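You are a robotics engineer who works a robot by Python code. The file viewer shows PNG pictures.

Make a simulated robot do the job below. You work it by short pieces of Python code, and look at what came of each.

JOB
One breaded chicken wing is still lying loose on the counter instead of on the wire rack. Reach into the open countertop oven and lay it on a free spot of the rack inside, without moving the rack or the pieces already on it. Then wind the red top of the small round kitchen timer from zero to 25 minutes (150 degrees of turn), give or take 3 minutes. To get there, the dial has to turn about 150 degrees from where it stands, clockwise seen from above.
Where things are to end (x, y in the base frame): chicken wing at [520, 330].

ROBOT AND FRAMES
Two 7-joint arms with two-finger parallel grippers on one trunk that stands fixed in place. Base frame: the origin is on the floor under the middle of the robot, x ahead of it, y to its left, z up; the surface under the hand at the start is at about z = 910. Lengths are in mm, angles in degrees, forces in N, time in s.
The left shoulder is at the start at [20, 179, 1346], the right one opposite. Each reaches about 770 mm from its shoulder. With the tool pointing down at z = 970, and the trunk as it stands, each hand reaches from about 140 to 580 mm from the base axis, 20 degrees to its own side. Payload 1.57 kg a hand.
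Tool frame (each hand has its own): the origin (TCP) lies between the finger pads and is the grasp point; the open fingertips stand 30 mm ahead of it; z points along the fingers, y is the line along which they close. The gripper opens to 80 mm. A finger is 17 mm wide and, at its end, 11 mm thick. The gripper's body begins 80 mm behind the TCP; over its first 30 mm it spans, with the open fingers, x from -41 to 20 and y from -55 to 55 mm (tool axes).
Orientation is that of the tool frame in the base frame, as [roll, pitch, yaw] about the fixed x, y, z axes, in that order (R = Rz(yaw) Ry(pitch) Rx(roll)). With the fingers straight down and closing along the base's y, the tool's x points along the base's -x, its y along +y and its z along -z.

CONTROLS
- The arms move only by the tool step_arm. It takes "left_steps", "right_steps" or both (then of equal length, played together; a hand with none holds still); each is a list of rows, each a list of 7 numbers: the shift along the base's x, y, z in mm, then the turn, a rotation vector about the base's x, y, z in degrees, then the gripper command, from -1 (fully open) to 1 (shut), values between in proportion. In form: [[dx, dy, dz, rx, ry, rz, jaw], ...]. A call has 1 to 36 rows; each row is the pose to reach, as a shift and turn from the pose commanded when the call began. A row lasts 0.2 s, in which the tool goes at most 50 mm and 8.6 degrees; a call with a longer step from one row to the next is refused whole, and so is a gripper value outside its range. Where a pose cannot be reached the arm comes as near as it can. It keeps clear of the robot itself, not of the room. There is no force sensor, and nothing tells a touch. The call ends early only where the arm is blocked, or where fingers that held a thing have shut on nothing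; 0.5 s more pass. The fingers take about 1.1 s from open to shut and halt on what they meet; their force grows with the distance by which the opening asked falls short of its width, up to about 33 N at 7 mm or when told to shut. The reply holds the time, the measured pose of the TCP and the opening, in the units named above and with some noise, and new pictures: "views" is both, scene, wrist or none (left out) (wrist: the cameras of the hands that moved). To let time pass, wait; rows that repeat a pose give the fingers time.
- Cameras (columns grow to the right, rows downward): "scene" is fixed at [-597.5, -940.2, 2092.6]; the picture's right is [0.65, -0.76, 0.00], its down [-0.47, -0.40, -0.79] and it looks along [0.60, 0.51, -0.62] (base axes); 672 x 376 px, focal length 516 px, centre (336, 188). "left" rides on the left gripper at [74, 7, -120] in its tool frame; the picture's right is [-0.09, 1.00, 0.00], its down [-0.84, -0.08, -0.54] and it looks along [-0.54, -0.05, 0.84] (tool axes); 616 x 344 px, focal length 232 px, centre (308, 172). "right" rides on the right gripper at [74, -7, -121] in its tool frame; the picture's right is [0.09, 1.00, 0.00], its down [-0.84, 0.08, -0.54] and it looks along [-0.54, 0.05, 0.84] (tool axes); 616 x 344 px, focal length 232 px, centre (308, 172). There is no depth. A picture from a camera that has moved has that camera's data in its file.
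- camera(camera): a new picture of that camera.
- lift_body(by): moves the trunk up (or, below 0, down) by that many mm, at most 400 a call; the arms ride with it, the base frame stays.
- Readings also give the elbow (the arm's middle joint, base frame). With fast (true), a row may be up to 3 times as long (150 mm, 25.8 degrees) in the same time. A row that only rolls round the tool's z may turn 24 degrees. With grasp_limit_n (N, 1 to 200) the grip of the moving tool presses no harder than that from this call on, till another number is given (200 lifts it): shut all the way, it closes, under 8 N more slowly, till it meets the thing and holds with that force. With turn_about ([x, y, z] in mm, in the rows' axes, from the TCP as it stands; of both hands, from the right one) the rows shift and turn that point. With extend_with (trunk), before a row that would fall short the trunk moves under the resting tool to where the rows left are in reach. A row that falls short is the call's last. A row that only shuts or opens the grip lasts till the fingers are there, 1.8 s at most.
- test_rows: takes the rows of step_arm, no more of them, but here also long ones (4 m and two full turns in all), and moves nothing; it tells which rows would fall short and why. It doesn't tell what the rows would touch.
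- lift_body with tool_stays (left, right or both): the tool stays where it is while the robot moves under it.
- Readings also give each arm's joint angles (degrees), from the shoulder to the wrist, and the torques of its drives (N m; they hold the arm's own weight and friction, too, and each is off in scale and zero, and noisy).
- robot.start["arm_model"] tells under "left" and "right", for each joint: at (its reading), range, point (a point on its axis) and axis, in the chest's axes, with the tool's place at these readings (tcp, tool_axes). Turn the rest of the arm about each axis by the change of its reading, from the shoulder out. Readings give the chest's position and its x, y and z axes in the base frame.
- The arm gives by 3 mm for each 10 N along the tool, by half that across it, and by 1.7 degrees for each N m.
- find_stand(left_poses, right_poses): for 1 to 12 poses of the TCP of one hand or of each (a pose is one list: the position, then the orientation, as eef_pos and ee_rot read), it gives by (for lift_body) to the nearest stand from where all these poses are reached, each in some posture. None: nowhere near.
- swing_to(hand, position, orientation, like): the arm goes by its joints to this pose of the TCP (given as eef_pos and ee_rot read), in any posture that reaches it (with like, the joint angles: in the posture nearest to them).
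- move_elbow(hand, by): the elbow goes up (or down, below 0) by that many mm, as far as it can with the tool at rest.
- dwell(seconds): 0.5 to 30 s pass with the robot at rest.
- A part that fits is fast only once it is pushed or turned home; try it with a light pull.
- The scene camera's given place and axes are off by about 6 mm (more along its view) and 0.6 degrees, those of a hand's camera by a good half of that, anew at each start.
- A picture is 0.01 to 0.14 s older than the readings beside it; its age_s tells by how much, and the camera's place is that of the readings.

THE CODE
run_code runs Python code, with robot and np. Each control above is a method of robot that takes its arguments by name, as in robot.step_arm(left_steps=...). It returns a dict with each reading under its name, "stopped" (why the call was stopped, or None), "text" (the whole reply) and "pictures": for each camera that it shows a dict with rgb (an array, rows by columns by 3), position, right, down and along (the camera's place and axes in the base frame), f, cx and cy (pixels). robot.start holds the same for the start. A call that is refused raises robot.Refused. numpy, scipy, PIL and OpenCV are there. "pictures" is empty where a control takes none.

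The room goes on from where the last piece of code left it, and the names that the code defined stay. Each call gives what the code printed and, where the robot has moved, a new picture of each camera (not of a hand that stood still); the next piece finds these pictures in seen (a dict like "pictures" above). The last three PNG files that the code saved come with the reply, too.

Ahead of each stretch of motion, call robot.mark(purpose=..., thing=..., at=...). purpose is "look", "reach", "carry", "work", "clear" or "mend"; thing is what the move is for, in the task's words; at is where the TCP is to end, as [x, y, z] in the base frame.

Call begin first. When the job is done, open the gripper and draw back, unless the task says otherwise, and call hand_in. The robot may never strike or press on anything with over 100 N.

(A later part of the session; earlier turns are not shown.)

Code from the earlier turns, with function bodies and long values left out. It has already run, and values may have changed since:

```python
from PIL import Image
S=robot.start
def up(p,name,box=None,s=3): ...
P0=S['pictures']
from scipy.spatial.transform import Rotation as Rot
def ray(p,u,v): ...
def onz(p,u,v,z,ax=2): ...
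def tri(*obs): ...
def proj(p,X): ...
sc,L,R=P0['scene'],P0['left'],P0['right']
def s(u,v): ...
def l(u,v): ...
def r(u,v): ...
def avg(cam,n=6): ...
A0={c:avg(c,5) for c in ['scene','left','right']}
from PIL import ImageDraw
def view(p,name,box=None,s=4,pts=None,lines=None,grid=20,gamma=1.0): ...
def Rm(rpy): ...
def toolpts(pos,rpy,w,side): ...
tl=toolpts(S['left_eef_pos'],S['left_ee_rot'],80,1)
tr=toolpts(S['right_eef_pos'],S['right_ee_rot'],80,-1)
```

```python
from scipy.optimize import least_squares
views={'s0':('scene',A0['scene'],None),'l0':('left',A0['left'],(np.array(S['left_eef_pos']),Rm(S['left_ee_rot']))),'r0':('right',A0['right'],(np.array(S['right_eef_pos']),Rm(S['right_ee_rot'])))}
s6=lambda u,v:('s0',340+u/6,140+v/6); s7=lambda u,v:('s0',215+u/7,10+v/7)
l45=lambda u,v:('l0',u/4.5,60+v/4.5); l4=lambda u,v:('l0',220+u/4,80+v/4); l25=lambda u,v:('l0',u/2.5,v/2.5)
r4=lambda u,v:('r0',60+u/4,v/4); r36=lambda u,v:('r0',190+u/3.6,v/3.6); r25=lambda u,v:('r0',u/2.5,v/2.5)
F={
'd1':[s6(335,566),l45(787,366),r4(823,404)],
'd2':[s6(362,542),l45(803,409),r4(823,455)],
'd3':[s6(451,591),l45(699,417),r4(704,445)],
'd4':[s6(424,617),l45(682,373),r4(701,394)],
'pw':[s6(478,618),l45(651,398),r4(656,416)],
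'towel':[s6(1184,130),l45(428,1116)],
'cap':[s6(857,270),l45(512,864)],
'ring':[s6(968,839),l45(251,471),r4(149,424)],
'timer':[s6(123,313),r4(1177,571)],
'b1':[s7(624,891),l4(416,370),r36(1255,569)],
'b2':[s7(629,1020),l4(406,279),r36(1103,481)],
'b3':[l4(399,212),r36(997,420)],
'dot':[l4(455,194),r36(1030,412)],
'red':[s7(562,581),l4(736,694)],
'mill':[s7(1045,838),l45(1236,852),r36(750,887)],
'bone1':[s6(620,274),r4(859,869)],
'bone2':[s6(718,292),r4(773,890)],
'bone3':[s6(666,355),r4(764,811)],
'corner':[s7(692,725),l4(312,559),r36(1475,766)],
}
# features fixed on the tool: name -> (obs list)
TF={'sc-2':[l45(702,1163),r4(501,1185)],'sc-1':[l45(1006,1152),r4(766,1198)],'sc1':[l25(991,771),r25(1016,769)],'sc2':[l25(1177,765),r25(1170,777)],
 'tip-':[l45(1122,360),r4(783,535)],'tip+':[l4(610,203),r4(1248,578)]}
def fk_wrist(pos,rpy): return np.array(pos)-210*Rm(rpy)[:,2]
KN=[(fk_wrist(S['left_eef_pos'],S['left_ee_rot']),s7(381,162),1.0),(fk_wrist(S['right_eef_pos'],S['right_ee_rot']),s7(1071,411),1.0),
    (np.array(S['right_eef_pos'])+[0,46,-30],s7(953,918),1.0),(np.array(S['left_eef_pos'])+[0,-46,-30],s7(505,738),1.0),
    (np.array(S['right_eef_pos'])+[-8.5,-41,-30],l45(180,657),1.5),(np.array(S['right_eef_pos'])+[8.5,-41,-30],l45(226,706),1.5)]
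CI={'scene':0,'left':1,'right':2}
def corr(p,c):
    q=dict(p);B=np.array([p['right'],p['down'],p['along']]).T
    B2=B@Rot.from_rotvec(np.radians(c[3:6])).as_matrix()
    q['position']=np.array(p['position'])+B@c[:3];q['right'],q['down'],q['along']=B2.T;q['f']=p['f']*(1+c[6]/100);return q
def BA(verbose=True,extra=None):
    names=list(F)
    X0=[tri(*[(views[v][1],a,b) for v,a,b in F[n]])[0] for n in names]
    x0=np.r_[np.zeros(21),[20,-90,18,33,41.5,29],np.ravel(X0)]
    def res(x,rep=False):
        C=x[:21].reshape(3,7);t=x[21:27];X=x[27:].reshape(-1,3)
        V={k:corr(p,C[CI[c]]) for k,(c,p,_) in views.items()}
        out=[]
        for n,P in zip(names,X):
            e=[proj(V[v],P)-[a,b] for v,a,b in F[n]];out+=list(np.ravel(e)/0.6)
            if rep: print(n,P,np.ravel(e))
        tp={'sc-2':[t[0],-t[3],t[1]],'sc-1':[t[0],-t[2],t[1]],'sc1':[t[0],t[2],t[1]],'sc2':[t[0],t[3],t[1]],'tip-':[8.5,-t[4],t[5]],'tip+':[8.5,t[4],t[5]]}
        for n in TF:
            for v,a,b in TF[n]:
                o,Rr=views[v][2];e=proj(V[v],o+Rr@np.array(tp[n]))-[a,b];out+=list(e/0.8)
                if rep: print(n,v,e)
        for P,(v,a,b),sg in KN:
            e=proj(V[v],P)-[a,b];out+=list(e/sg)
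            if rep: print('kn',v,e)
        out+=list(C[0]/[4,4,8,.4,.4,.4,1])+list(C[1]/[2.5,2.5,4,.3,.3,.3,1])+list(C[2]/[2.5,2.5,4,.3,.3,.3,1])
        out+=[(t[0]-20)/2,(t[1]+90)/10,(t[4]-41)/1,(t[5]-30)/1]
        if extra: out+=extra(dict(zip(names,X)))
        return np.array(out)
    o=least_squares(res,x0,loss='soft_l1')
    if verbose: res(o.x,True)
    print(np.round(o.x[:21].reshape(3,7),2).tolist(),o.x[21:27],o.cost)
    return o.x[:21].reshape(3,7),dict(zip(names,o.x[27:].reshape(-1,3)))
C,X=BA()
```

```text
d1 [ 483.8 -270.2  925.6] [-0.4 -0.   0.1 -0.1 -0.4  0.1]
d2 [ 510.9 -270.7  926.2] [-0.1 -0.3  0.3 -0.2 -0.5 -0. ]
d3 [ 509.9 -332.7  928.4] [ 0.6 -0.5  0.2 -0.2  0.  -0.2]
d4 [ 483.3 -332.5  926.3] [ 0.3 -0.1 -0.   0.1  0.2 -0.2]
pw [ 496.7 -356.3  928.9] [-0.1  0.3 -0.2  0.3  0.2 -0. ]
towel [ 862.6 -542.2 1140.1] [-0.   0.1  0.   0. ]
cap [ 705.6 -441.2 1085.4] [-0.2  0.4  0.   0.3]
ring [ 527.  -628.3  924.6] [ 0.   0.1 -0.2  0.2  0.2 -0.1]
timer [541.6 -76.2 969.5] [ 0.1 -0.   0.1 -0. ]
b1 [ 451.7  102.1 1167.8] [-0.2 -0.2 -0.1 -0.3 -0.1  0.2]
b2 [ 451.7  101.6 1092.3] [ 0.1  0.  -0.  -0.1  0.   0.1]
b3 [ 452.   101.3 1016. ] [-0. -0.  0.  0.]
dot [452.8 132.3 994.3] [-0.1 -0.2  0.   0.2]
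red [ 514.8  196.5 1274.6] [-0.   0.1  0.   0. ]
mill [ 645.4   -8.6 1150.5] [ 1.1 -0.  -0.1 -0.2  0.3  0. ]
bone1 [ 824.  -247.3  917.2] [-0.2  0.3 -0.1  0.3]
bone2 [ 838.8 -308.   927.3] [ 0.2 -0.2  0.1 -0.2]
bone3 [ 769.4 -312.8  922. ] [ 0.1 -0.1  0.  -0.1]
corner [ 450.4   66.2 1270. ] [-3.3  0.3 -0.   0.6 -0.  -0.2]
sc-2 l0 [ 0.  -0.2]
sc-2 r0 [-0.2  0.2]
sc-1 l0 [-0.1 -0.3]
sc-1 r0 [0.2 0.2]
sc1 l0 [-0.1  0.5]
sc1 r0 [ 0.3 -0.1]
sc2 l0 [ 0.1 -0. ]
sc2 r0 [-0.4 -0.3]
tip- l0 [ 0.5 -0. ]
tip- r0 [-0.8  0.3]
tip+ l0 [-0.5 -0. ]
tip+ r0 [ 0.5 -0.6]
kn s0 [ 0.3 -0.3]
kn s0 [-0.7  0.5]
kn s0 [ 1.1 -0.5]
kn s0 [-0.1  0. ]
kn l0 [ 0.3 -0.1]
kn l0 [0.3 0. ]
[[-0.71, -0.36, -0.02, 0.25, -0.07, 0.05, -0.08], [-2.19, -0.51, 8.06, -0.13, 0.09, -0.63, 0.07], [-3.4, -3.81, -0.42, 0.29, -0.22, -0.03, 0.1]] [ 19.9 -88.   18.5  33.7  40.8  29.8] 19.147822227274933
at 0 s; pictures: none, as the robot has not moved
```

```python
def V(k): return corr(views[k][1],C[CI[views[k][0]]])
def T(*obs): return tri(*[(V(v),a,b) for v,a,b in obs])
def On(ob,z,ax=2): return onz(V(ob[0]),ob[1],ob[2],z,ax)
print('opening on x=451')
for n,ob in [('top',l4(680,458)),('top',l4(900,444)),('top',l4(1380,410)),('right',l4(545,390)),('right',l4(485,195)),('bottom',l4(560,162)),('bottom',l4(1100,122)),('left',l4(1400,235)),('left',l4(1580,315)),('oventop',l4(1000,522)),('oventop',l4(1580,488)),
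  ('latch',l4(1440,440)),('latch',l4(1420,415)),
  ('s top',s7(215,598)),('s top',s7(470,718)),('s right',s7(560,900)),('s left',s7(108,850)),('s bottom',s7(250,1015)),('s latch',s7(440,712)),('s latch',s7(385,680))]:
    print(n,On(ob,451,0))
print('rack front: ')
for x in (440,450,460,470,480):
    print(x,On(l4(1410,234),x,0),On(l4(800,275),x,0),On(l4(565,288),x,0),'|',On(s7(525,921),x,0),On(s7(190,760),x,0),'|',On(r36(1335,515),x,0),On(r36(1530,527),x,0))
print('drum',T(s7(300,695),l4(1090,392)),T(s7(215,655),l4(1300,365)))
print('piece right',[On(s7(510,775),z) for z in (1110,1130)],[On(l4(640,440),z) for z in (1110,1130)])
print('door hinge',T(l4(325,170),r36(862,372)))
print('door edge', On(l25(712,0),66,1),On(r25(1195,0),66,1),On(r25(1160,0),66,1),On(r36(838,350),66,1))
print('counter edge', On(l25(0,48),910),On(l25(320,5),910), On(s6(60,950),910))
for z in (910,920,930):
    print(z,[On(r4(*q),z)[:2] for q in [(660,7),(700,45),(685,130),(660,205),(620,250),(572,225),(556,130),(570,55)]])
    print(z,[On(l45(*q),z)[:2] for q in [(540,70),(577,90),(590,180),(580,262),(530,265),(470,185),(465,130)]])
    print(z,[On(s6(*q),z)[:2] for q in [(244,790),(290,735),(370,715),(420,716),(437,750),(400,790),(340,818),(285,822)]])
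```

```text
opening on x=451
top [ 451.   184.2 1232.1]
top [ 451.   253.7 1231.8]
top [ 451.   401.7 1229.6]
right [ 451.   148.1 1188.7]
right [ 451.   147.5 1004.5]
bottom [451.  194.1 965.5]
bottom [451.  486.1 968.2]
left [ 451.   507.6 1118.1]
left [ 451.   508.  1184.3]
oventop [ 451.   263.6 1269.3]
oventop [ 451.   419.9 1268.9]
latch [ 451.   404.9 1245.5]
latch [ 451.   410.3 1233.3]
s top [ 451.   383.6 1228. ]
s top [ 451.   199.8 1225.7]
s right [ 451.   144.9 1144.6]
s left [ 451.   505.2 1030. ]
s bottom [451.  397.  966.1]
s latch [ 451.   220.9 1221.3]
s latch [ 451.   259.1 1225.3]
rack front: 
440 [ 440.   488.2 1137.6] [ 440.   258.  1135.9] [ 440.   165.3 1132.9] | [ 440.   159.1 1131.9] [ 440.   406.8 1129.6] | [ 440.   149.6 1140. ] [ 440.   232.  1134.5]
450 [ 450.   509.5 1119.6] [ 450.   266.8 1117.9] [ 450.   169.1 1114.7] | [ 450.   169.7 1122.6] [ 450.   419.8 1120.3] | [ 450.   183.1 1112.7] [ 450.   273.6 1106.7]
460 [ 460.   530.8 1101.6] [ 460.   275.6 1099.8] [ 460.   172.9 1096.5] | [ 460.   180.2 1113.4] [ 460.   432.8 1111. ] | [ 460.   216.6 1085.4] [ 460.   315.2 1078.8]
470 [ 470.   552.1 1083.7] [ 470.   284.4 1081.8] [ 470.   176.7 1078.3] | [ 470.   190.8 1104.1] [ 470.   445.8 1101.7] | [ 470.   250.1 1058.1] [ 470.   356.8 1051. ]
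480 [ 480.   573.4 1065.7] [ 480.   293.3 1063.7] [ 480.   180.5 1060. ] | [ 480.   201.4 1094.9] [ 480.   458.7 1092.4] | [ 480.   283.6 1030.8] [ 480.   398.4 1023.2]
drum (array([ 488.7,  370.3, 1160.9]), [0.0, 0.0]) (array([ 475. ,  427.7, 1172.4]), [5.6, 5.6])
piece right [array([ 561.5,  291.8, 1110. ]), array([ 537.9,  266.7, 1130. ])] [array([ 538.9,  209.5, 1110. ]), array([ 523.1,  203.2, 1130. ])]
door hinge (array([450.2,  60.6, 952.2]), [0.3, 0.3])
door edge [ 229.5   66.  1102.8] [284.2  66.  971.3] [281.4  66.  930.6] [449.9  66.  907.1]
counter edge [ 198.6 -528.2  910. ] [ 193.3 -255.1  910. ] [ 186.8 -319.7  910. ]
910 [array([ 319.4, -342.4]), array([ 331.8, -325.9]), array([ 365.6, -335.5]), array([ 398.4, -350.4]), array([ 420.5, -372.3]), array([ 411.2, -394.5]), array([ 371.1, -395.8]), array([ 340.8, -384.8])]
910 [array([ 321.5, -341.2]), array([ 332.2, -327.3]), array([ 376.5, -343.3]), array([ 419.6, -371.3]), array([ 419. , -400.1]), array([ 373.8, -408.8]), array([ 346.3, -395.5])]
910 [array([ 330.2, -324.9]), array([ 377.3, -320. ]), array([ 416.6, -343.6]), array([ 433.2, -364.1]), array([ 418.4, -384.8]), array([ 382.4, -386.1]), array([ 346.5, -373.8]), array([ 326., -354.])]
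920 [array([ 319.7, -339.5]), array([ 331.9, -323.2]), array([ 365.1, -332.7]), array([ 397.2, -347.2]), array([ 418.9, -368.8]), array([ 409.8, -390.5]), array([ 370.4, -391.8]), array([ 340.8, -381. ])]
920 [array([ 320.3, -333.4]), array([ 330.8, -319.8]), array([ 374.3, -335.4]), array([ 416.6, -363. ]), array([ 416. , -391.2]), array([ 371.6, -399.8]), array([ 344.7, -386.7])]
920 [array([ 322.3, -330.1]), array([ 369.1, -325.2]), array([ 408.1, -348.6]), array([ 424.5, -369. ]), array([ 409.9, -389.5]), array([ 374.1, -390.8]), array([ 338.5, -378.6]), array([ 318.2, -359. ])]
930 [array([ 320.1, -336.5]), array([ 332. , -320.6]), array([ 364.5, -329.8]), array([ 396.1, -344.1]), array([ 417.3, -365.2]), array([ 408.4, -386.5]), array([ 369.8, -387.8]), array([ 340.7, -377.2])]
930 [array([ 319.1, -325.6]), array([ 329.4, -312.2]), array([ 372.2, -327.6]), array([ 413.7, -354.6]), array([ 413.1, -382.4]), array([ 369.5, -390.8]), array([ 343.1, -377.9])]
930 [array([ 314.5, -335.3]), array([ 360.8, -330.4]), array([ 399.5, -353.7]), array([ 415.8, -373.9]), array([ 401.3, -394.2]), array([ 365.9, -395.5]), array([ 330.5, -383.4]), array([ 310.4, -363.9])]
at 0 s; pictures: none, as the robot has not moved
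```

```python
AM=S['arm_model']
def FK(side,q,chest=np.array([0,0,1346.6])):
    m=AM[side];Rr=np.eye(3);t=np.zeros(3);pts=[]
    for i in range(7):
        p=np.array(m['point'][i]);a=np.array(m['axis'][i]);a=a/np.linalg.norm(a)
        pts.append(Rr@p+t+chest)
        Ri=Rot.from_rotvec(a*np.radians(q[i]-m['at'][i])).as_matrix()
        t=t+Rr@(p-Ri@p);Rr=Rr@Ri
    return Rr@np.array(m['tcp'])+t+chest,Rr@np.array(m['tool_axes']).T,pts
def IK(side,pos,Rt,q0,chest=np.array([0,0,1346.6]),w=0.02):
    rg=np.array(AM[side]['range']);q0=np.clip(q0,rg[:,0]+.5,rg[:,1]-.5)
    def f(q):
        p,Rr,_=FK(side,q,chest);return np.r_[p-pos,3*np.degrees(Rot.from_matrix(Rr@Rt.T).as_rotvec()),w*(q-q0)]
    o=least_squares(f,q0,bounds=(rg[:,0],rg[:,1]));return o.x,np.linalg.norm(o.fun[:6])
def ori(head,pitch,top=False):
    h,t=np.radians([head,pitch]);z=np.array([np.cos(t)*np.cos(h),np.cos(t)*np.sin(h),-np.sin(t)])
    y=np.array([-np.sin(h),np.cos(h),0]);
    if top:y=-y
    return np.array([np.cross(y,z),y,z]).T
def rpy(Rr): return Rot.from_matrix(Rr).as_euler('xyz',degrees=True)
def pose(p,Rr): return [float(a) for a in list(p)+list(rpy(Rr))]
def tr(f,**k):
    try: return f(**k)['text']
    except robot.Refused as e: return 'REFUSED '+str(e)
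print('L at wing',tr(robot.find_stand,left_poses=[pose([360,-355,930],ori(-25,25,True))]))
print('L at wing down',tr(robot.find_stand,left_poses=[pose([360,-355,940],ori(-25,60))]))
for h in (15,30,45): print('R in oven',h,tr(robot.find_stand,right_poses=[pose([505,325,1150],ori(h,20,True))]))
for top in (False,True): print('L in oven',top,tr(robot.find_stand,left_poses=[pose([495,330,1150],ori(0,18,top)),pose([350,330,1170],ori(0,18,top))]))
print('timer',tr(robot.find_stand,right_poses=[pose([542,-76,988],ori(h,90)) for h in (90,15,-60)]))
print('drum',[On(l4(*q),1140) for q in [(1073,385),(1090,420),(1150,385),(1300,318),(1375,370)]])
print('drum s',[On(s7(*q),1140) for q in [(320,690),(305,716),(250,700),(170,685)]])
print('piece',[On(s7(*q),1138) for q in [(467,760),(490,790),(540,815),(520,745)]],[On(l4(*q),1138) for q in [(610,435),(640,428),(670,430)]])
print('wires',[On(l4(*q),1126)[1].round() for q in [(556,320),(622,340),(750,290),(812,285),(877,280),(941,272),(1005,268),(1070,262),(1335,240),(1400,240)]])
```

```text
L at wing by: None
L at wing down by: None
R in oven 15 by: None
R in oven 30 by: None
R in oven 45 by: 0.0
L in oven False by: 0.0
L in oven True by: 0.0
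timer by: -100.0
drum [array([ 500.2,  380.5, 1140. ]), array([ 519.7,  394. , 1140. ]), array([ 502.8,  412.9, 1140. ]), array([ 473.8,  460.8, 1140. ]), array([ 502.5,  503.7, 1140. ])]
drum s [array([ 523.8,  395.5, 1140. ]), array([ 499.3,  380.8, 1140. ]), array([ 492.,  416., 1140.]), array([ 475.1,  461.2, 1140. ])]
piece [array([ 524.8,  284.7, 1138. ]), array([ 510.9,  253.8, 1138. ]), array([ 509.8,  216.7, 1138. ]), array([ 553.9,  274.6, 1138. ])] [array([ 513. ,  187.1, 1138. ]), array([ 510.1,  200.1, 1138. ]), array([ 512.3,  213.4, 1138. ])]
wires [np.float64(164.0), np.float64(192.0), np.float64(243.0), np.float64(269.0), np.float64(295.0), np.float64(320.0), np.float64(346.0), np.float64(371.0), np.float64(474.0), np.float64(499.0)]
at 0 s; pictures: scene
```

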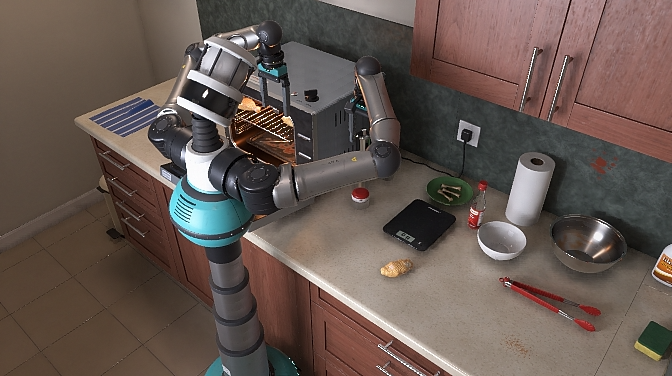

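```python
from scipy.interpolate import CubicSpline, PchipInterpolator
from scipy.spatial.transform import Slerp
last=S
CMD={h:[np.array(S[h+'_eef_pos'],float),Rm(S[h+'_ee_rot']),-1.0] for h in('left','right')}
def jaw(w): return float(1-2*w/80)
def mkpath(h,wps,start=None):
    st=start or CMD[h]
    P=np.array([st[0]]+[np.array(w[0],float) for w in wps]);Rs=[st[1]]+[w[1] for w in wps];J=np.array([st[2]]+[w[2] for w in wps])
    ang=[np.degrees(Rot.from_matrix(b@a.T).magnitude()) for a,b in zip(Rs,Rs[1:])]
    d=np.maximum(np.maximum(np.linalg.norm(np.diff(P,axis=0),axis=1),np.array(ang)*5.5),1e-3);u=np.r_[0,np.cumsum(d)];Ltot=u[-1];u/=u[-1]
    fp=PchipInterpolator(u,P);fr=Slerp(u,Rot.from_matrix(Rs))
    return (lambda t:(fp(t),fr(np.clip(t,0,1)).as_matrix(),float(np.interp(t,u,J)))),Ltot
def ease(n,a=0.25):
    t=(np.arange(n)+.5)/n;v=np.minimum(1,np.minimum(t,1-t)/a);return np.minimum(np.cumsum(v)/v.sum(),1)
def rows(h,wps,n,start=None,a=0.25):
    f,_=mkpath(h,wps,start);out=[]
    for t in ease(n,a):
        p,Rr,j=f(t);out.append([float(x) for x in np.r_[p-CMD[h][0],np.degrees(Rot.from_matrix(Rr@CMD[h][1].T).as_rotvec()),j]])
    return out
def show(o):
    print('stopped',o['stopped'],'t',o['clock'],'chest',o['chest position'])
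    for h in('left','right'): print(h,o[h+'_eef_pos'],o[h+'_ee_rot'],o[h+'_width'],'q',o[h+'_joint angles'],'elbow',o[h+'_elbow'],'tq',o[h+'_joint torques'],'err',np.array(o[h+'_eef_pos'])-CMD[h][0],np.degrees(Rot.from_matrix(Rm(o[h+'_ee_rot'])@CMD[h][1].T).as_rotvec()))
def go(n,test=False,left=None,right=None,a=0.25,**kw):
    global last
    W={h:w for h,w in(('left',left),('right',right)) if w}
    args={h+'_steps':rows(h,w,n,a=a) for h,w in W.items()}
    if test: print(tr(robot.test_rows,**args));return
    o=robot.step_arm(**args,**kw);last=o
    for h,w in W.items(): CMD[h]=[np.array(w[-1][0],float),w[-1][1],w[-1][2]]
    show(o)
    if o['stopped'] or 'short' in o['text']: print(o['text'])
    return o
Lw=[([321,40,1100],ori(-60,20),-1)]
Rw=[([384,-365,1040],ori(-20,90),-1)]
go(18,True,left=Lw,right=Rw)
# further on for the left: handover, carry, insertion
a=rows('left',Lw,14)+rows('left',[([356,-26,1100],ori(-60,20),1),([352,200,1160],ori(-22,20),1),([352,333,1170],ori(0,20),1),([495,333,1160],ori(0,20),1)],20,start=[np.array(Lw[0][0],float),Lw[0][1],-1])
print(tr(robot.test_rows,left_steps=a))
q=np.array(S['left_joint angles'])
for rw in a:
    Rt=Rot.from_rotvec(np.radians(rw[3:6])).as_matrix()@CMD['left'][1];q,e=IK('left',CMD['left'][0]+rw[:3],Rt,q);print(CMD['left'][0]+rw[:3],q,round(e,1),FK('left',q)[2][3])
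b=rows('right',Rw,8)+rows('right',[([384,-365,944],ori(-20,90),1),([384,-300,1060],ori(-30,90),1),([378,-65,1110],ori(-60,90),1)],16,start=[np.array(Rw[0][0],float),Rw[0][1],-1])
print(tr(robot.test_rows,right_steps=b))
```

```text
left hand would fall short: row 9, 10, 11, 12, 13, 14, 15, 16, 17, 18 (row 9: joint 4 at its end (1 is at the shoulder); short by 7.0 mm and 2.0 degrees; another posture of the arm reaches the last pose; with extend_with the robot looks for a place from which the rows are in reach)
left hand would fall short: row 7, 8, 9, 10, 11, 12, 13, 14, 15, 16, 17, 18, 19, 20, 21, 22, 23, 24, 25, 26, 27, 28, 29, 30, 31 (row 7: joint 4 at its end (1 is at the shoulder); short by 7.0 mm and 2.0 degrees; another posture of the arm reaches the last pose; with extend_with the robot looks for a place from which the rows are in reach)
[ 327.2   90.1 1352.3] [ 113.1   35.8  -74.4  106.   117.  -110.5   77.1] 0.0 [ 248.9  327.6 1452.5]
[ 327.    88.1 1342. ] [ 111.8   37.6  -73.8  109.9  114.8 -107.6   76.1] 0.0 [ 246.9  335.3 1445.6]
[ 326.5   84.6 1324.7] [ 109.3   40.5  -72.9  116.3  110.7 -102.8   74.5] 0.0 [ 242.8  347.9 1433.5]
[ 325.9   79.8 1300.5] [105.5  44.8 -72.2 124.9 104.3 -95.8  72. ] 0.0 [ 235.2  365.2 1415.2]
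[ 325.3   75.  1276.3] [101.   49.3 -72.2 132.8  96.7 -88.5  69.3] 0.0 [ 224.9  382.3 1395.4]
[ 324.7   70.2 1252.1] [ 95.8  54.  -73.1 139.7  87.5 -80.8  66.2] 0.0 [ 211.4  398.8 1374.3]
[ 324.1   65.4 1227.9] [ 90.   58.5 -75.3 144.   78.  -72.3  61.3] 3.8 [ 195.6  413.1 1353.7]
[ 323.6   60.6 1203.7] [ 84.4  62.7 -79.1 144.   71.1 -61.2  52.3] 14.8 [ 178.   425.3 1336.5]
[ 323.    55.8 1179.5] [ 78.1  67.5 -84.6 144.   61.  -46.7  44.6] 18.7 [ 154.9  437.6 1320.9]
[ 322.4   51.  1155.3] [ 69.6  70.8 -89.3 144.   43.2 -33.3  44.1] 13.2 [ 134.9  444.9 1304.3]
[ 321.8   46.2 1131.1] [ 55.8  71.4 -86.4 143.5  21.2 -26.3  49.4] 0.0 [ 119.9  446.3 1280.9]
[ 321.3   42.7 1113.8] [ 47.4  70.7 -83.7 138.9  11.  -17.4  49.8] 0.0 [ 112.5  444.8 1265.8]
[ 321.1   40.7 1103.5] [ 41.4  69.7 -80.3 135.7   5.3 -12.1  50.1] 0.0 [ 107.6  442.7 1254.4]
[ 321.   40. 1100.] [ 39.3  69.3 -79.  134.6   3.6 -10.4  50.1] 0.0 [ 105.9  441.8 1250.3]
[ 323.3   34.8 1100. ] [ 40.2  68.1 -79.6 134.3   4.  -11.3  49.9] 0.0 [ 110.8  439.  1247.1]
[ 330.7   19.6 1100. ] [ 42.4  64.4 -80.9 133.2   5.3 -14.1  49.3] 0.0 [ 125.2  429.7 1238. ]
[ 342.7   -3.2 1100. ] [ 45.1  58.8 -82.1 131.    6.9 -17.6  48.7] 0.0 [ 146.6  413.9 1226.1]
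[ 354.5  -23.5 1100. ] [ 47.3  53.9 -82.9 128.4   8.3 -20.1  48.4] 0.0 [ 165.1  397.9 1217.3]
[ 355.9  -21.9 1101.4] [ 43.2  53.2 -79.4 130.3   4.3 -25.1  51. ] 0.0 [ 158.5  395.6 1206.6]
[ 355.3    1.2 1109. ] [ 37.7  56.2 -74.5 134.9  -1.2 -30.9  55.9] 0.0 [ 138.7  406.1 1205.1]
[ 354.4   39.6 1121.1] [ 33.1  62.8 -69.9 140.   -5.8 -34.1  62. ] 0.0 [ 113.7  426.1 1220.6]
[ 353.4   86.8 1135. ] [ 28.8  72.1 -65.3 144.  -11.2 -34.4  71.2] 0.9 [  85.2  448.5 1252.6]
[ 352.6  136.8 1148.1] [ 24.9  83.1 -61.9 144.  -23.1 -29.7  88.5] 9.5 [  57.2  465.3 1298. ]
[ 352.1  183.4 1157.7] [ 26.1  92.7 -64.8 144.  -35.2 -29.7 106.1] 12.2 [  36.1  471.3 1341.3]
[ 352.   226.1 1162.5] [ 28.9  99.4 -69.2 144.  -40.6 -32.4 116. ] 10.8 [  18.5  470.9 1370.1]
[ 352.   277.1 1166.4] [ 31.  106.  -72.3 144.  -41.1 -35.3 121.8] 2.9 [  -0.6  466.6 1397.5]
[ 352.   319.3 1169.2] [ 32.  109.7 -74.  142.7 -40.  -37.6 125.5] 0.0 [ -12.   462.5 1412.4]
[ 352.5  333.  1170. ] [ 31.3 109.4 -73.2 143.5 -34.7 -42.7 123. ] 0.0 [ -10.   462.8 1411.9]
[ 371.4  333.  1169. ] [ 31.  106.1 -69.3 140.8 -29.4 -41.5 118.8] 0.0 [   0.1  466.4 1399.1]
[ 407.1  333.  1166.9] [ 31.4  99.3 -63.6 135.1 -20.  -39.4 109.9] 0.0 [  19.2  470.7 1372.1]
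[ 443.1  333.  1164.4] [ 33.5  92.1 -60.2 128.6 -11.1 -37.4  99.9] 0.0 [  39.4  471.1 1342.8]
[ 471.5  333.  1162.1] [ 36.3  86.4 -59.1 122.9  -4.9 -36.1  92.1] 0.0 [  56.9  468.3 1320.8]
[ 489.1  333.  1160.6] [ 38.3  82.9 -59.  119.3  -1.6 -35.3  87.6] 0.0 [  68.6  465.2 1308.5]
[ 495.  333. 1160.] [ 39.   81.8 -59.  118.   -0.5 -35.   86.2] 0.0 [  72.7  463.9 1304.7]
every row is in reach
at 0 s; pictures: scene
```

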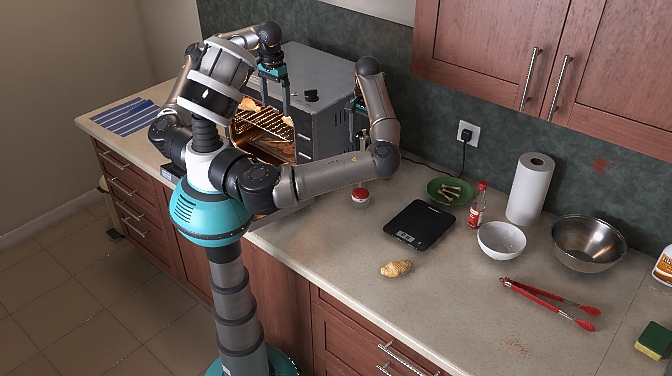

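```python
Lw=[([355,65,1220],ori(-42,58),-1),([340,15,1085],ori(-55,20),-1)]
go(18,True,left=Lw,right=Rw)
a=rows('left',Lw,14)+rows('left',[([368,-25,1085],ori(-55,20),1),([362,200,1115],ori(-35,20),1),([358,345,1165],ori(-14,20),1),([430,335,1163],ori(-3,20),1),([495,333,1160],ori(0,20),1)],22,start=[np.array(Lw[-1][0],float),Lw[-1][1],-1])
print(tr(robot.test_rows,left_steps=a))
q=np.array(S['left_joint angles'])
for rw in a:
    Rt=Rot.from_rotvec(np.radians(rw[3:6])).as_matrix()@CMD['left'][1];q,e=IK('left',CMD['left'][0]+rw[:3],Rt,q);print(CMD['left'][0]+rw[:3],q,round(e,1),FK('left',q)[2][3])
```

```text
every row is in reach
every row is in reach
[ 328.6   90.7 1353.1] [ 113.1   35.6  -74.5  105.4  117.  -110.9   76.5] 0.0 [ 249.3  326.7 1452.8]
[ 332.3   90.2 1344.8] [ 111.9   36.8  -74.1  107.8  114.5 -109.    73.8] 0.0 [ 248.6  331.9 1446.8]
[ 337.8   88.7 1330.3] [ 109.7   38.8  -73.5  112.   110.5 -105.5   69.5] 0.0 [ 246.9  340.7 1436.3]
[ 344.3   85.3 1309. ] [ 106.2   41.9  -73.1  117.9  104.7 -100.1   63.7] 0.0 [ 243.3  353.4 1420.2]
[ 349.3   80.8 1286.3] [102.4  45.  -73.2 123.7  98.4 -94.1  58. ] 0.0 [ 238.   366.1 1402.8]
[ 352.7   75.4 1262.6] [ 98.   48.3 -73.8 129.1  91.5 -87.6  52.4] 0.0 [ 230.8  378.7 1384.2]
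[ 354.6   69.4 1237.9] [ 93.2  51.7 -75.2 133.8  83.9 -80.4  46.6] 0.0 [ 221.2  390.9 1364.9]
[ 354.9   63.  1212.2] [ 87.2  55.7 -77.2 138.2  74.5 -71.6  42.1] 0.0 [ 206.9  404.3 1343.8]
[ 353.8   54.7 1185. ] [ 78.7  60.4 -79.6 142.   60.7 -60.1  41.8] 0.0 [ 186.   418.5 1318.5]
[ 351.3   44.2 1156.1] [ 68.   63.3 -81.9 142.9  43.9 -48.   42.8] 0.0 [ 166.1  426.7 1291.9]
[ 347.3   32.1 1125.8] [ 54.7  63.8 -81.7 140.3  24.8 -35.7  45.6] 0.0 [ 147.6  428.2 1261.1]
[ 343.6   22.8 1103.3] [ 43.1  62.5 -78.3 136.3  10.7 -26.9  48.6] 0.0 [ 132.8  424.7 1234.3]
[ 340.9   17.  1089.6] [ 35.3  60.8 -74.5 133.1   2.6 -21.5  50.3] 0.0 [ 121.8  420.3 1215.6]
[ 340.   15. 1085.] [ 32.6  60.1 -73.  131.9  -0.1 -19.6  50.9] 0.0 [ 117.6  418.3 1209.1]
[ 342.2   11.4 1085. ] [ 33.2  59.3 -73.4 131.5   0.3 -20.1  50.6] 0.0 [ 121.1  415.7 1207.1]
[ 349.2    0.6 1085. ] [ 35.2  56.6 -74.5 130.1   1.5 -21.6  49.9] 0.0 [ 131.5  407.5 1201.4]
[ 360.6  -15.2 1085. ] [ 37.8  52.8 -75.8 127.8   3.2 -23.3  49.1] 0.0 [ 146.8  394.5 1194.3]
[ 368.  -25. 1085.] [ 39.2  50.3 -76.3 126.1   4.  -24.4  48.8] 0.0 [ 156.   385.9 1190.4]
[ 367.8  -18.  1085.7] [ 36.4  50.9 -74.1 127.6   1.5 -26.7  50.4] 0.0 [ 147.8  388.  1186.3]
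[ 367.2    5.5 1088.2] [ 32.8  54.6 -70.9 130.   -1.2 -27.1  53. ] 0.0 [ 131.1  401.2 1191.7]
[ 366.3   40.9 1092.2] [ 28.5  60.9 -66.6 132.4  -4.  -25.1  57. ] 0.0 [ 108.2  421.1 1207.5]
[ 365.1   83.6 1097.4] [ 22.   68.6 -60.  134.   -8.5 -21.1  63.5] 0.0 [  81.5  441.4 1232.2]
[ 363.9  128.7 1103.4] [ 10.8  76.4 -48.8 134.4 -17.8 -16.3  75.7] 0.0 [  55.   457.2 1262.4]
[ 362.8  171.4 1109.9] [ -1.6  84.9 -38.1 133.8 -44.  -14.6 106.3] 0.1 [  41.1  467.7 1302.8]
[ 361.8  207.7 1116.7] [ -0.1  93.7 -43.  133.1 -66.5 -19.6 134.1] 0.0 [  40.7  471.1 1346.1]
[ 360.7  248.  1128.5] [  1.9 102.  -48.2 132.6 -75.3 -26.1 148.8] 0.0 [  37.5  468.5 1387. ]
[ 359.5  290.5 1143.5] [  4.1 109.4 -52.8 131.3 -80.6 -31.1 160.3] 0.0 [  31.7  461.4 1423.1]
[ 358.5  325.7 1157.1] [  5.9 114.5 -56.2 130.2 -81.4 -34.3 166.5] 0.0 [  25.5  454.  1447.1]
[ 358.   344.1 1164.6] [  6.6 116.9 -57.5 131.  -75.9 -36.3 164.7] 0.0 [  22.5  449.7 1458. ]
[ 372.7  342.4 1164.6] [  2.6 115.2 -51.2 132.9 -60.3 -38.  153. ] 0.0 [  32.9  452.  1451.6]
[ 415.4  336.3 1163.5] [-11.1 110.4 -30.5 130.4 -39.1 -39.2 137.6] 0.0 [  60.9  457.1 1428.5]
[ 445.2  334.3 1162.4] [-26.5 110.8 -12.6 126.8 -30.3 -41.2 133.7] 0.0 [  88.3  453.6 1421.7]
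[ 466.9  333.5 1161.5] [-36.1 113.8  -2.8 123.2 -27.4 -42.1 135.2] 0.0 [ 111.3  446.3 1423.7]
[ 482.5  333.1 1160.7] [-41.5 116.4   2.3 120.4 -25.7 -42.6 136.8] 0.0 [ 127.7  439.5 1425.8]
[ 491.9  333.  1160.2] [-44.1 118.    4.8 118.6 -24.7 -42.7 137.8] 0.0 [ 137.1  435.1 1426.8]
[ 495.  333. 1160.] [-44.9 118.6   5.6 118.  -24.4 -42.8 138.1] 0.0 [ 140.1  433.6 1427. ]
at 0 s; pictures: scene
```

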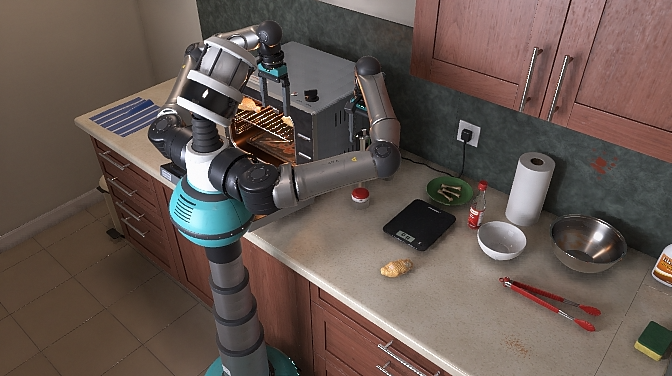

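```python
robot.mark(purpose='reach',thing='chicken wing',at=[384,-365,944])
o=go(12,right=[([388,-345,1110],ori(-18,90),-1),([384,-365,1015],ori(-20,90),-1)])
def snap(name,cam,n=4):
    p=avg(cam,n);o=robot.camera(camera=cam)
    views[name]=(cam,p,None if cam=='scene' else (np.array(o[cam+'_eef_pos']),Rm(o[cam+'_ee_rot'])));return V(name)
p=snap('r1','right');ps=snap('s1','scene');pl=snap('l1','left')
ol=[(319.7,-339.5),(331.9,-323.2),(365.1,-332.7),(397.2,-347.2),(418.9,-368.8),(409.8,-390.5),(370.4,-391.8),(340.8,-381)]
view(p,'a.png',(180,0,440,200),5,pts=[[x,y,920] for x,y in ol],grid=10)
view(ps,'b.png',(320,110,470,290),7,grid=10,gamma=.8)
```

```text
stopped None t 2.9 chest [-0.5, -0.4, 1345.5]
left [327.3, 90.8, 1355.8] [-179.9, 0.0, 180.0] 79.9 q [113.6, 35.2, -74.6, 104.6, 117.9, -111.6, 77.5] elbow [250.0, 326.2, 1454.4] tq [10.87, 0.31, 5.37, -1.2, 0.02, 0.32, 0.09] err [0. 0. 0.] [0. 0. 0.]
right [383.1, -366.5, 1013.2] [180.0, 0.3, 160.2] 79.8 q [74.6, 70.4, -94.0, 93.3, -96.7, 71.7, -136.1] elbow [140.6, -443.0, 1311.2] tq [8.38, 2.66, 4.44, -0.51, 0.17, -0.13, -0.03] err [-0.9 -1.5 -1.8] [-0.1 -0.3  0.2]
Traceback (most recent call last):
  File "code10", line 7, in <module>
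    p=snap('r1','right');ps=snap('s1','scene');pl=snap('l1','left')
  File "code10", line 6, in snap
    views[name]=(cam,p,None if cam=='scene' else (np.array(o[cam+'_eef_pos']),Rm(o[cam+'_ee_rot'])));return V(name)
                                                           ~^^^^^^^^^^^^^^^^
KeyError: 'right_eef_pos'
at 3 s; pictures: scene, right
```

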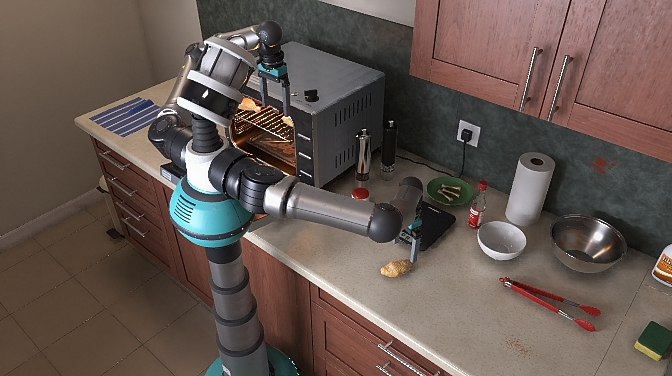

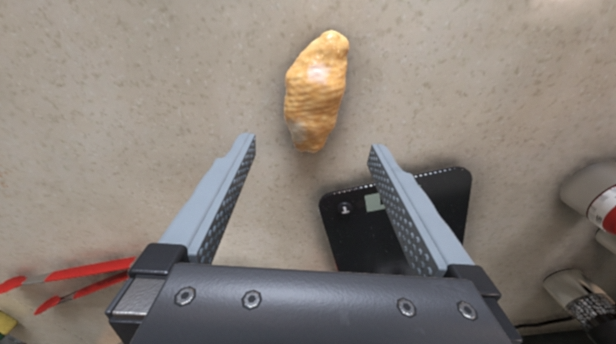

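```python
def snap(name,cam,n=4):
    p=avg(cam,n)
    views[name]=(cam,p,None if cam=='scene' else (np.array(last[cam+'_eef_pos']),Rm(last[cam+'_ee_rot'])));return V(name)
p=snap('r1','right');ps=snap('s1','scene');pl=snap('l1','left')
ol=[(319.7,-339.5),(331.9,-323.2),(365.1,-332.7),(397.2,-347.2),(418.9,-368.8),(409.8,-390.5),(370.4,-391.8),(340.8,-381)]
view(p,'a.png',(220,0,420,200),6,pts=[[x,y,920] for x,y in ol],grid=10)
view(p,'b.png',(500,130,616,300),7,grid=10,gamma=.8)
import cv2
from scipy import ndimage as ndi
def wmask(p,seed,th=0.33):
    a=np.array(p['rgb'],float);a=cv2.resize(a,None,fx=4,fy=4,interpolation=cv2.INTER_CUBIC)
    m=((a[...,0]-a[...,2])/(a[...,0]+1)>th)
    m=ndi.binary_closing(m,iterations=6);m=ndi.binary_fill_holes(m);lab,n=ndi.label(m);uv=(proj(p,seed)*4).astype(int)
    return lab==lab[uv[1],uv[0]]
h=np.radians(-20);eu=np.array([np.cos(h),np.sin(h),0]);ev=np.array([-np.sin(h),np.cos(h),0]);W0=np.array([368,-359,0.])
U,Vv,Z=np.meshgrid(np.arange(-70,70),np.arange(-45,45),np.arange(905,965),indexing='ij')
G=W0+U[...,None]*eu+Vv[...,None]*ev+Z[...,None]*np.array([0,0,1])
ok=np.ones(U.shape,bool)
for k in('r0','r1','l0','s0'):
    q=V(k);m=wmask(q,[368,-359,922],0.27);uv=(proj(q,G)*4).astype(int);ok&=m[np.clip(uv[1],0,m.shape[0]-1),np.clip(uv[0],0,m.shape[1]-1)]
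for i in range(10,130,5):
    if ok[i].any(): print(U[i,0,0],'v',Vv[i][ok[i]].min(),Vv[i][ok[i]].max(),'z',Z[i][ok[i]].min(),Z[i][ok[i]].max())
for u in(-20,0,17):
    print(u);print('\n'.join(str(905+k)+' '+''.join('#' if ok[u+70,j,k] else '.' for j in range(5,85,2)) for k in range(48,-1,-4)))
```

```text
-50 v -3 19 z 905 949
-45 v -9 23 z 905 956
-40 v -14 22 z 905 960
-35 v -18 23 z 905 964
-30 v -21 24 z 905 964
-25 v -25 24 z 905 964
-20 v -27 25 z 905 964
-15 v -28 25 z 905 963
-10 v -27 25 z 905 963
-5 v -26 24 z 905 963
0 v -27 24 z 905 962
5 v -28 23 z 905 962
10 v -27 23 z 905 958
15 v -28 23 z 905 955
20 v -26 22 z 905 953
25 v -25 21 z 905 951
30 v -22 19 z 905 950
35 v -15 18 z 905 947
40 v -16 17 z 905 944
45 v -16 15 z 905 937
50 v -16 13 z 905 930
55 v -15 10 z 905 924
-20
953 ..............##########................
949 ............##############..............
945 ...........#################............
941 .........####################...........
937 ........######################..........
933 ........#######################.........
929 .......#########################........
925 .......##########################.......
921 .......##########################.......
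917 .......#########################........
913 .......#########################........
909 ........#######################.........
905 .........######################.........
0
953 .............#########..................
949 ...........#############................
945 ..........###############...............
941 .........##################.............
937 ........#####################...........
933 .......########################.........
929 .......#########################........
925 .......#########################........
921 .......##########################.......
917 .......#########################........
913 .......#########################........
909 ........#######################.........
905 ..........#####################.........
17
953 .................##.....................
949 ...............#######..................
945 ...............#########................
941 ...............###########..............
937 .........##.....############............
933 .........####################...........
929 ........#######################.........
925 ........########################........
921 .......#########################........
917 .......########################.........
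913 .......########################.........
909 .......#######################..........
905 ........######################..........
at 3 s; pictures: a.png, b.png
```

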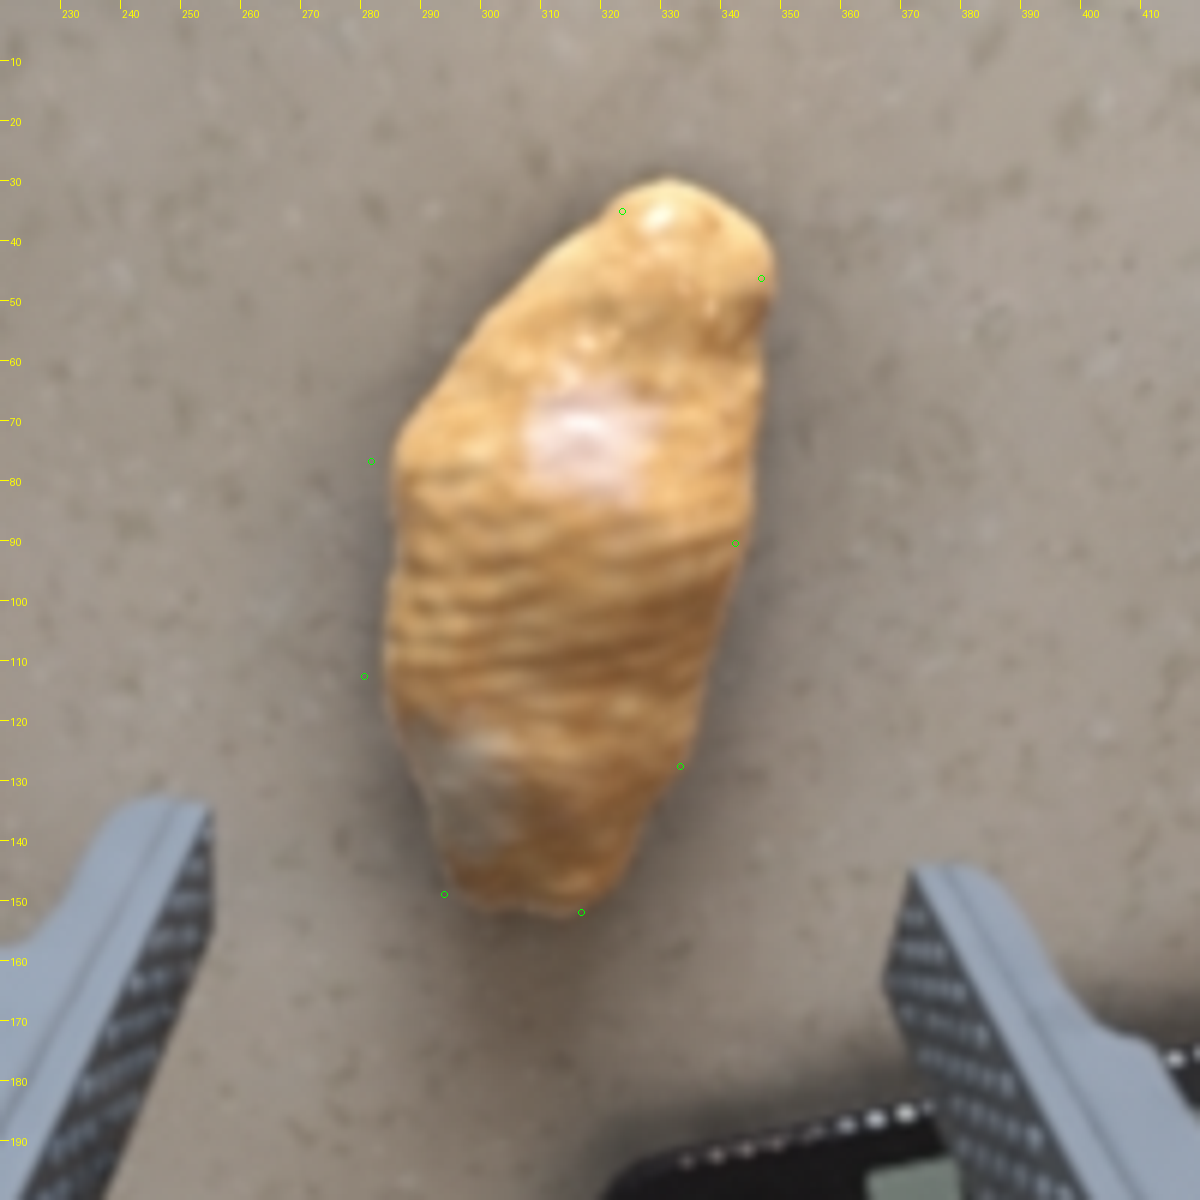

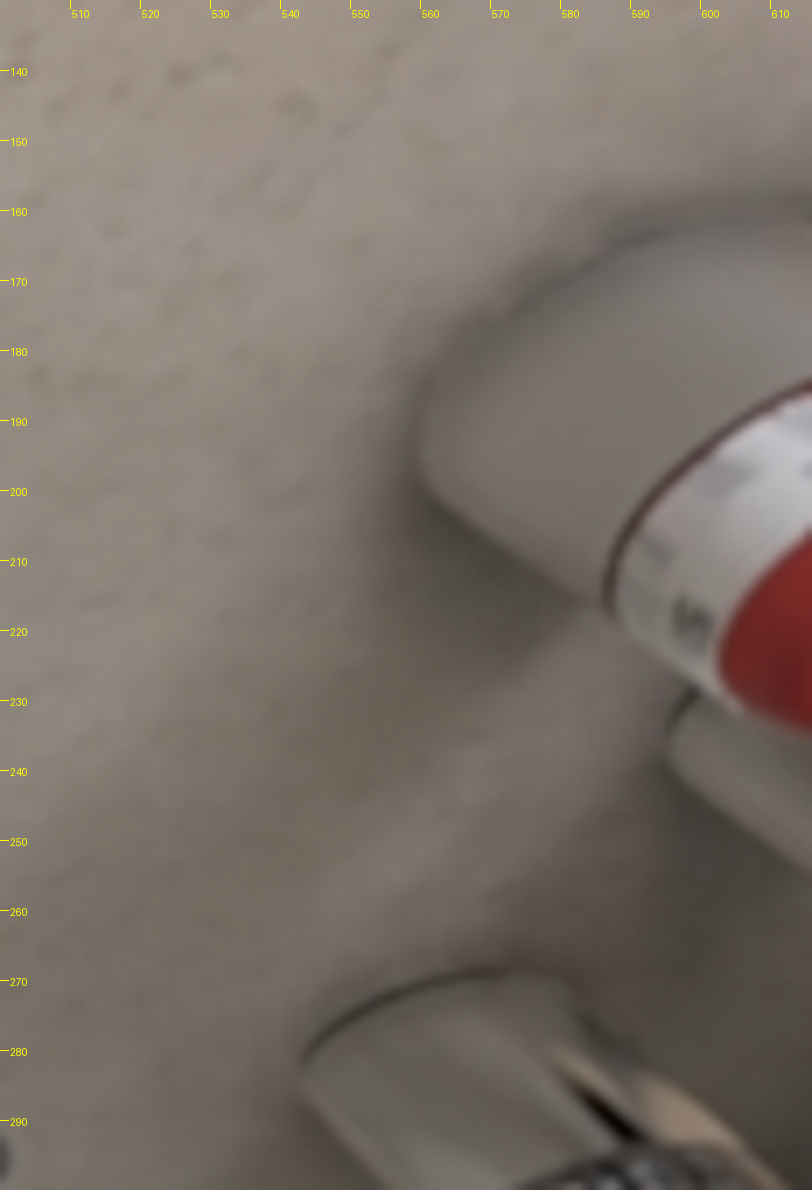

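```python
def ortho(p,xs,ys,z,col=False):
    Xg,Yg=np.meshgrid(xs,ys,indexing='ij');uv=proj(p,np.stack([Xg,Yg,np.full(Xg.shape,z)],-1))-0.5
    a=np.array(p['rgb'],np.float32);a=a if col else a.mean(2)
    return cv2.remap(a,uv[0].astype(np.float32),uv[1].astype(np.float32),cv2.INTER_CUBIC)
def hp(a): return ndi.gaussian_filter(a,1.5)-ndi.gaussian_filter(a,5)
for xs,ys in [(np.arange(320,440.),np.arange(-300,-200.)),(np.arange(320,430.),np.arange(-540,-430.))]:
  for k in('r0','l0'):
    out=[]
    for z in range(902,921,2):
        a=hp(ortho(V('r1'),xs,ys,z));b=hp(ortho(V(k),xs,ys,z))
        m=cv2.matchTemplate(b,a[8:-8,8:-8],cv2.TM_CCOEFF_NORMED);i=np.unravel_index(m.argmax(),m.shape)
        out.append((z,round(float(m.max()),2),int(i[0]-8),int(i[1]-8)))
    print(k,out)
```

```text
r0 [(902, 0.32, 2, -5), (904, 0.32, 2, -4), (906, 0.33, 3, -3), (908, 0.33, 3, -2), (910, 0.33, 4, -1), (912, 0.34, 4, 0), (914, 0.34, 4, 1), (916, 0.33, 5, 2), (918, 0.33, 5, 4), (920, 0.32, 6, 5)]
l0 [(902, 0.32, 2, -8), (904, 0.34, 2, -7), (906, 0.34, 3, -5), (908, 0.34, 3, -3), (910, 0.34, 3, -1), (912, 0.34, 3, 2), (914, 0.33, 3, 4), (916, 0.32, 3, 6), (918, 0.31, 3, 8), (920, 0.23, 3, 8)]
r0 [(902, 0.02, 7, 2), (904, 0.02, 7, 3), (906, 0.02, 7, 3), (908, 0.02, 7, 3), (910, 0.02, 6, -1), (912, 0.02, 6, -1), (914, 0.02, 6, -1), (916, 0.02, 7, -1), (918, 0.03, 7, -2), (920, 0.03, 7, -2)]
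l0 [(902, 0.19, 3, -5), (904, 0.18, 3, -4), (906, 0.18, 3, -3), (908, 0.18, 3, -2), (910, 0.18, 3, -2), (912, 0.18, 3, -1), (914, 0.18, 3, 0), (916, 0.18, 3, 1), (918, 0.18, 4, 2), (920, 0.18, 4, 3)]
at 3 s; pictures: none, as the robot has not moved
```

```python
robot.mark(purpose='reach',thing='chicken wing',at=[382,-365,947])
o=go(5,right=[([382,-364.5,947],ori(-20,90),-1)])
def grip(h,j,**kw):
    global last
    o=robot.step_arm(**{h+'_steps':[[0,0,0,0,0,0,float(j)]]},**kw);last=o;CMD[h][2]=j;show(o);return o
p2=snap('r2','right',2)
o=grip('right',1,grasp_limit_n=16);print(o['text'])
p3=snap('r3','right',2)
view(p2,'a.png',(200,20,440,240),4);view(p3,'b.png',(200,20,440,240),4)
```

```text
stopped None t 4.2 chest [-0.5, -0.4, 1345.5]
left [327.3, 90.8, 1355.8] [-179.9, 0.0, 180.0] 79.9 q [113.6, 35.2, -74.6, 104.6, 117.9, -111.6, 77.5] elbow [250.0, 326.2, 1454.4] tq [10.99, 0.67, 5.33, -1.17, 0.03, 0.32, 0.09] err [0. 0. 0.] [0. 0. 0.]
right [381.9, -365.2, 946.5] [-179.9, 0.3, 160.2] 79.8 q [66.8, 65.4, -96.0, 85.9, -98.7, 62.3, -137.0] elbow [157.5, -431.9, 1287.5] tq [8.28, 3.21, 3.99, -0.4, 0.15, -0.07, 0.03] err [-0.1 -0.7 -0.5] [-0.2 -0.2  0.2]
stopped None t 6.4 chest [-0.5, -0.4, 1345.5]
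left [327.3, 90.8, 1355.8] [-179.9, 0.0, 180.0] 79.9 q [113.6, 35.2, -74.6, 104.6, 117.9, -111.6, 77.5] elbow [250.0, 326.2, 1454.4] tq [11.02, 0.56, 5.36, -1.16, 0.03, 0.31, 0.09] err [0. 0. 0.] [0. 0. 0.]
right [381.8, -365.3, 946.5] [-179.8, 0.2, 159.7] 44.3 q [66.8, 65.4, -96.0, 85.9, -98.8, 62.3, -136.5] elbow [157.5, -431.9, 1287.5] tq [8.48, 3.14, 4.63, -0.78, 0.25, -0.01, -0.03] err [-0.2 -0.8 -0.5] [-0.3 -0.1 -0.3]
clock: 6.4
left_eef_pos: [327.3, 90.8, 1355.8]
left_ee_rot: [-179.9, 0.0, 180.0]
left_width: 79.9
left_joint angles: [113.6, 35.2, -74.6, 104.6, 117.9, -111.6, 77.5]
left_joint torques: [11.02, 0.56, 5.36, -1.16, 0.03, 0.31, 0.09]
left_elbow: [250.0, 326.2, 1454.4]
right_eef_pos: [381.8, -365.3, 946.5]
right_ee_rot: [-179.8, 0.2, 159.7]
right_width: 44.3
right_joint angles: [66.8, 65.4, -96.0, 85.9, -98.8, 62.3, -136.5]
right_joint torques: [8.48, 3.14, 4.63, -0.78, 0.25, -0.01, -0.03]
right_elbow: [157.5, -431.9, 1287.5]
right joints allow a turn about the tool's z of: [310.0, -30.0]
trunk travel left (down, up): [-399.0, 171.0]
chest position: [-0.5, -0.4, 1345.5]
chest axes: [[1.0, 0.0, 0.0], [0.0, 1.0, 0.0], [0.0, 0.0, 1.0]]
at 6 s; pictures: scene, right, a.png, b.png
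```

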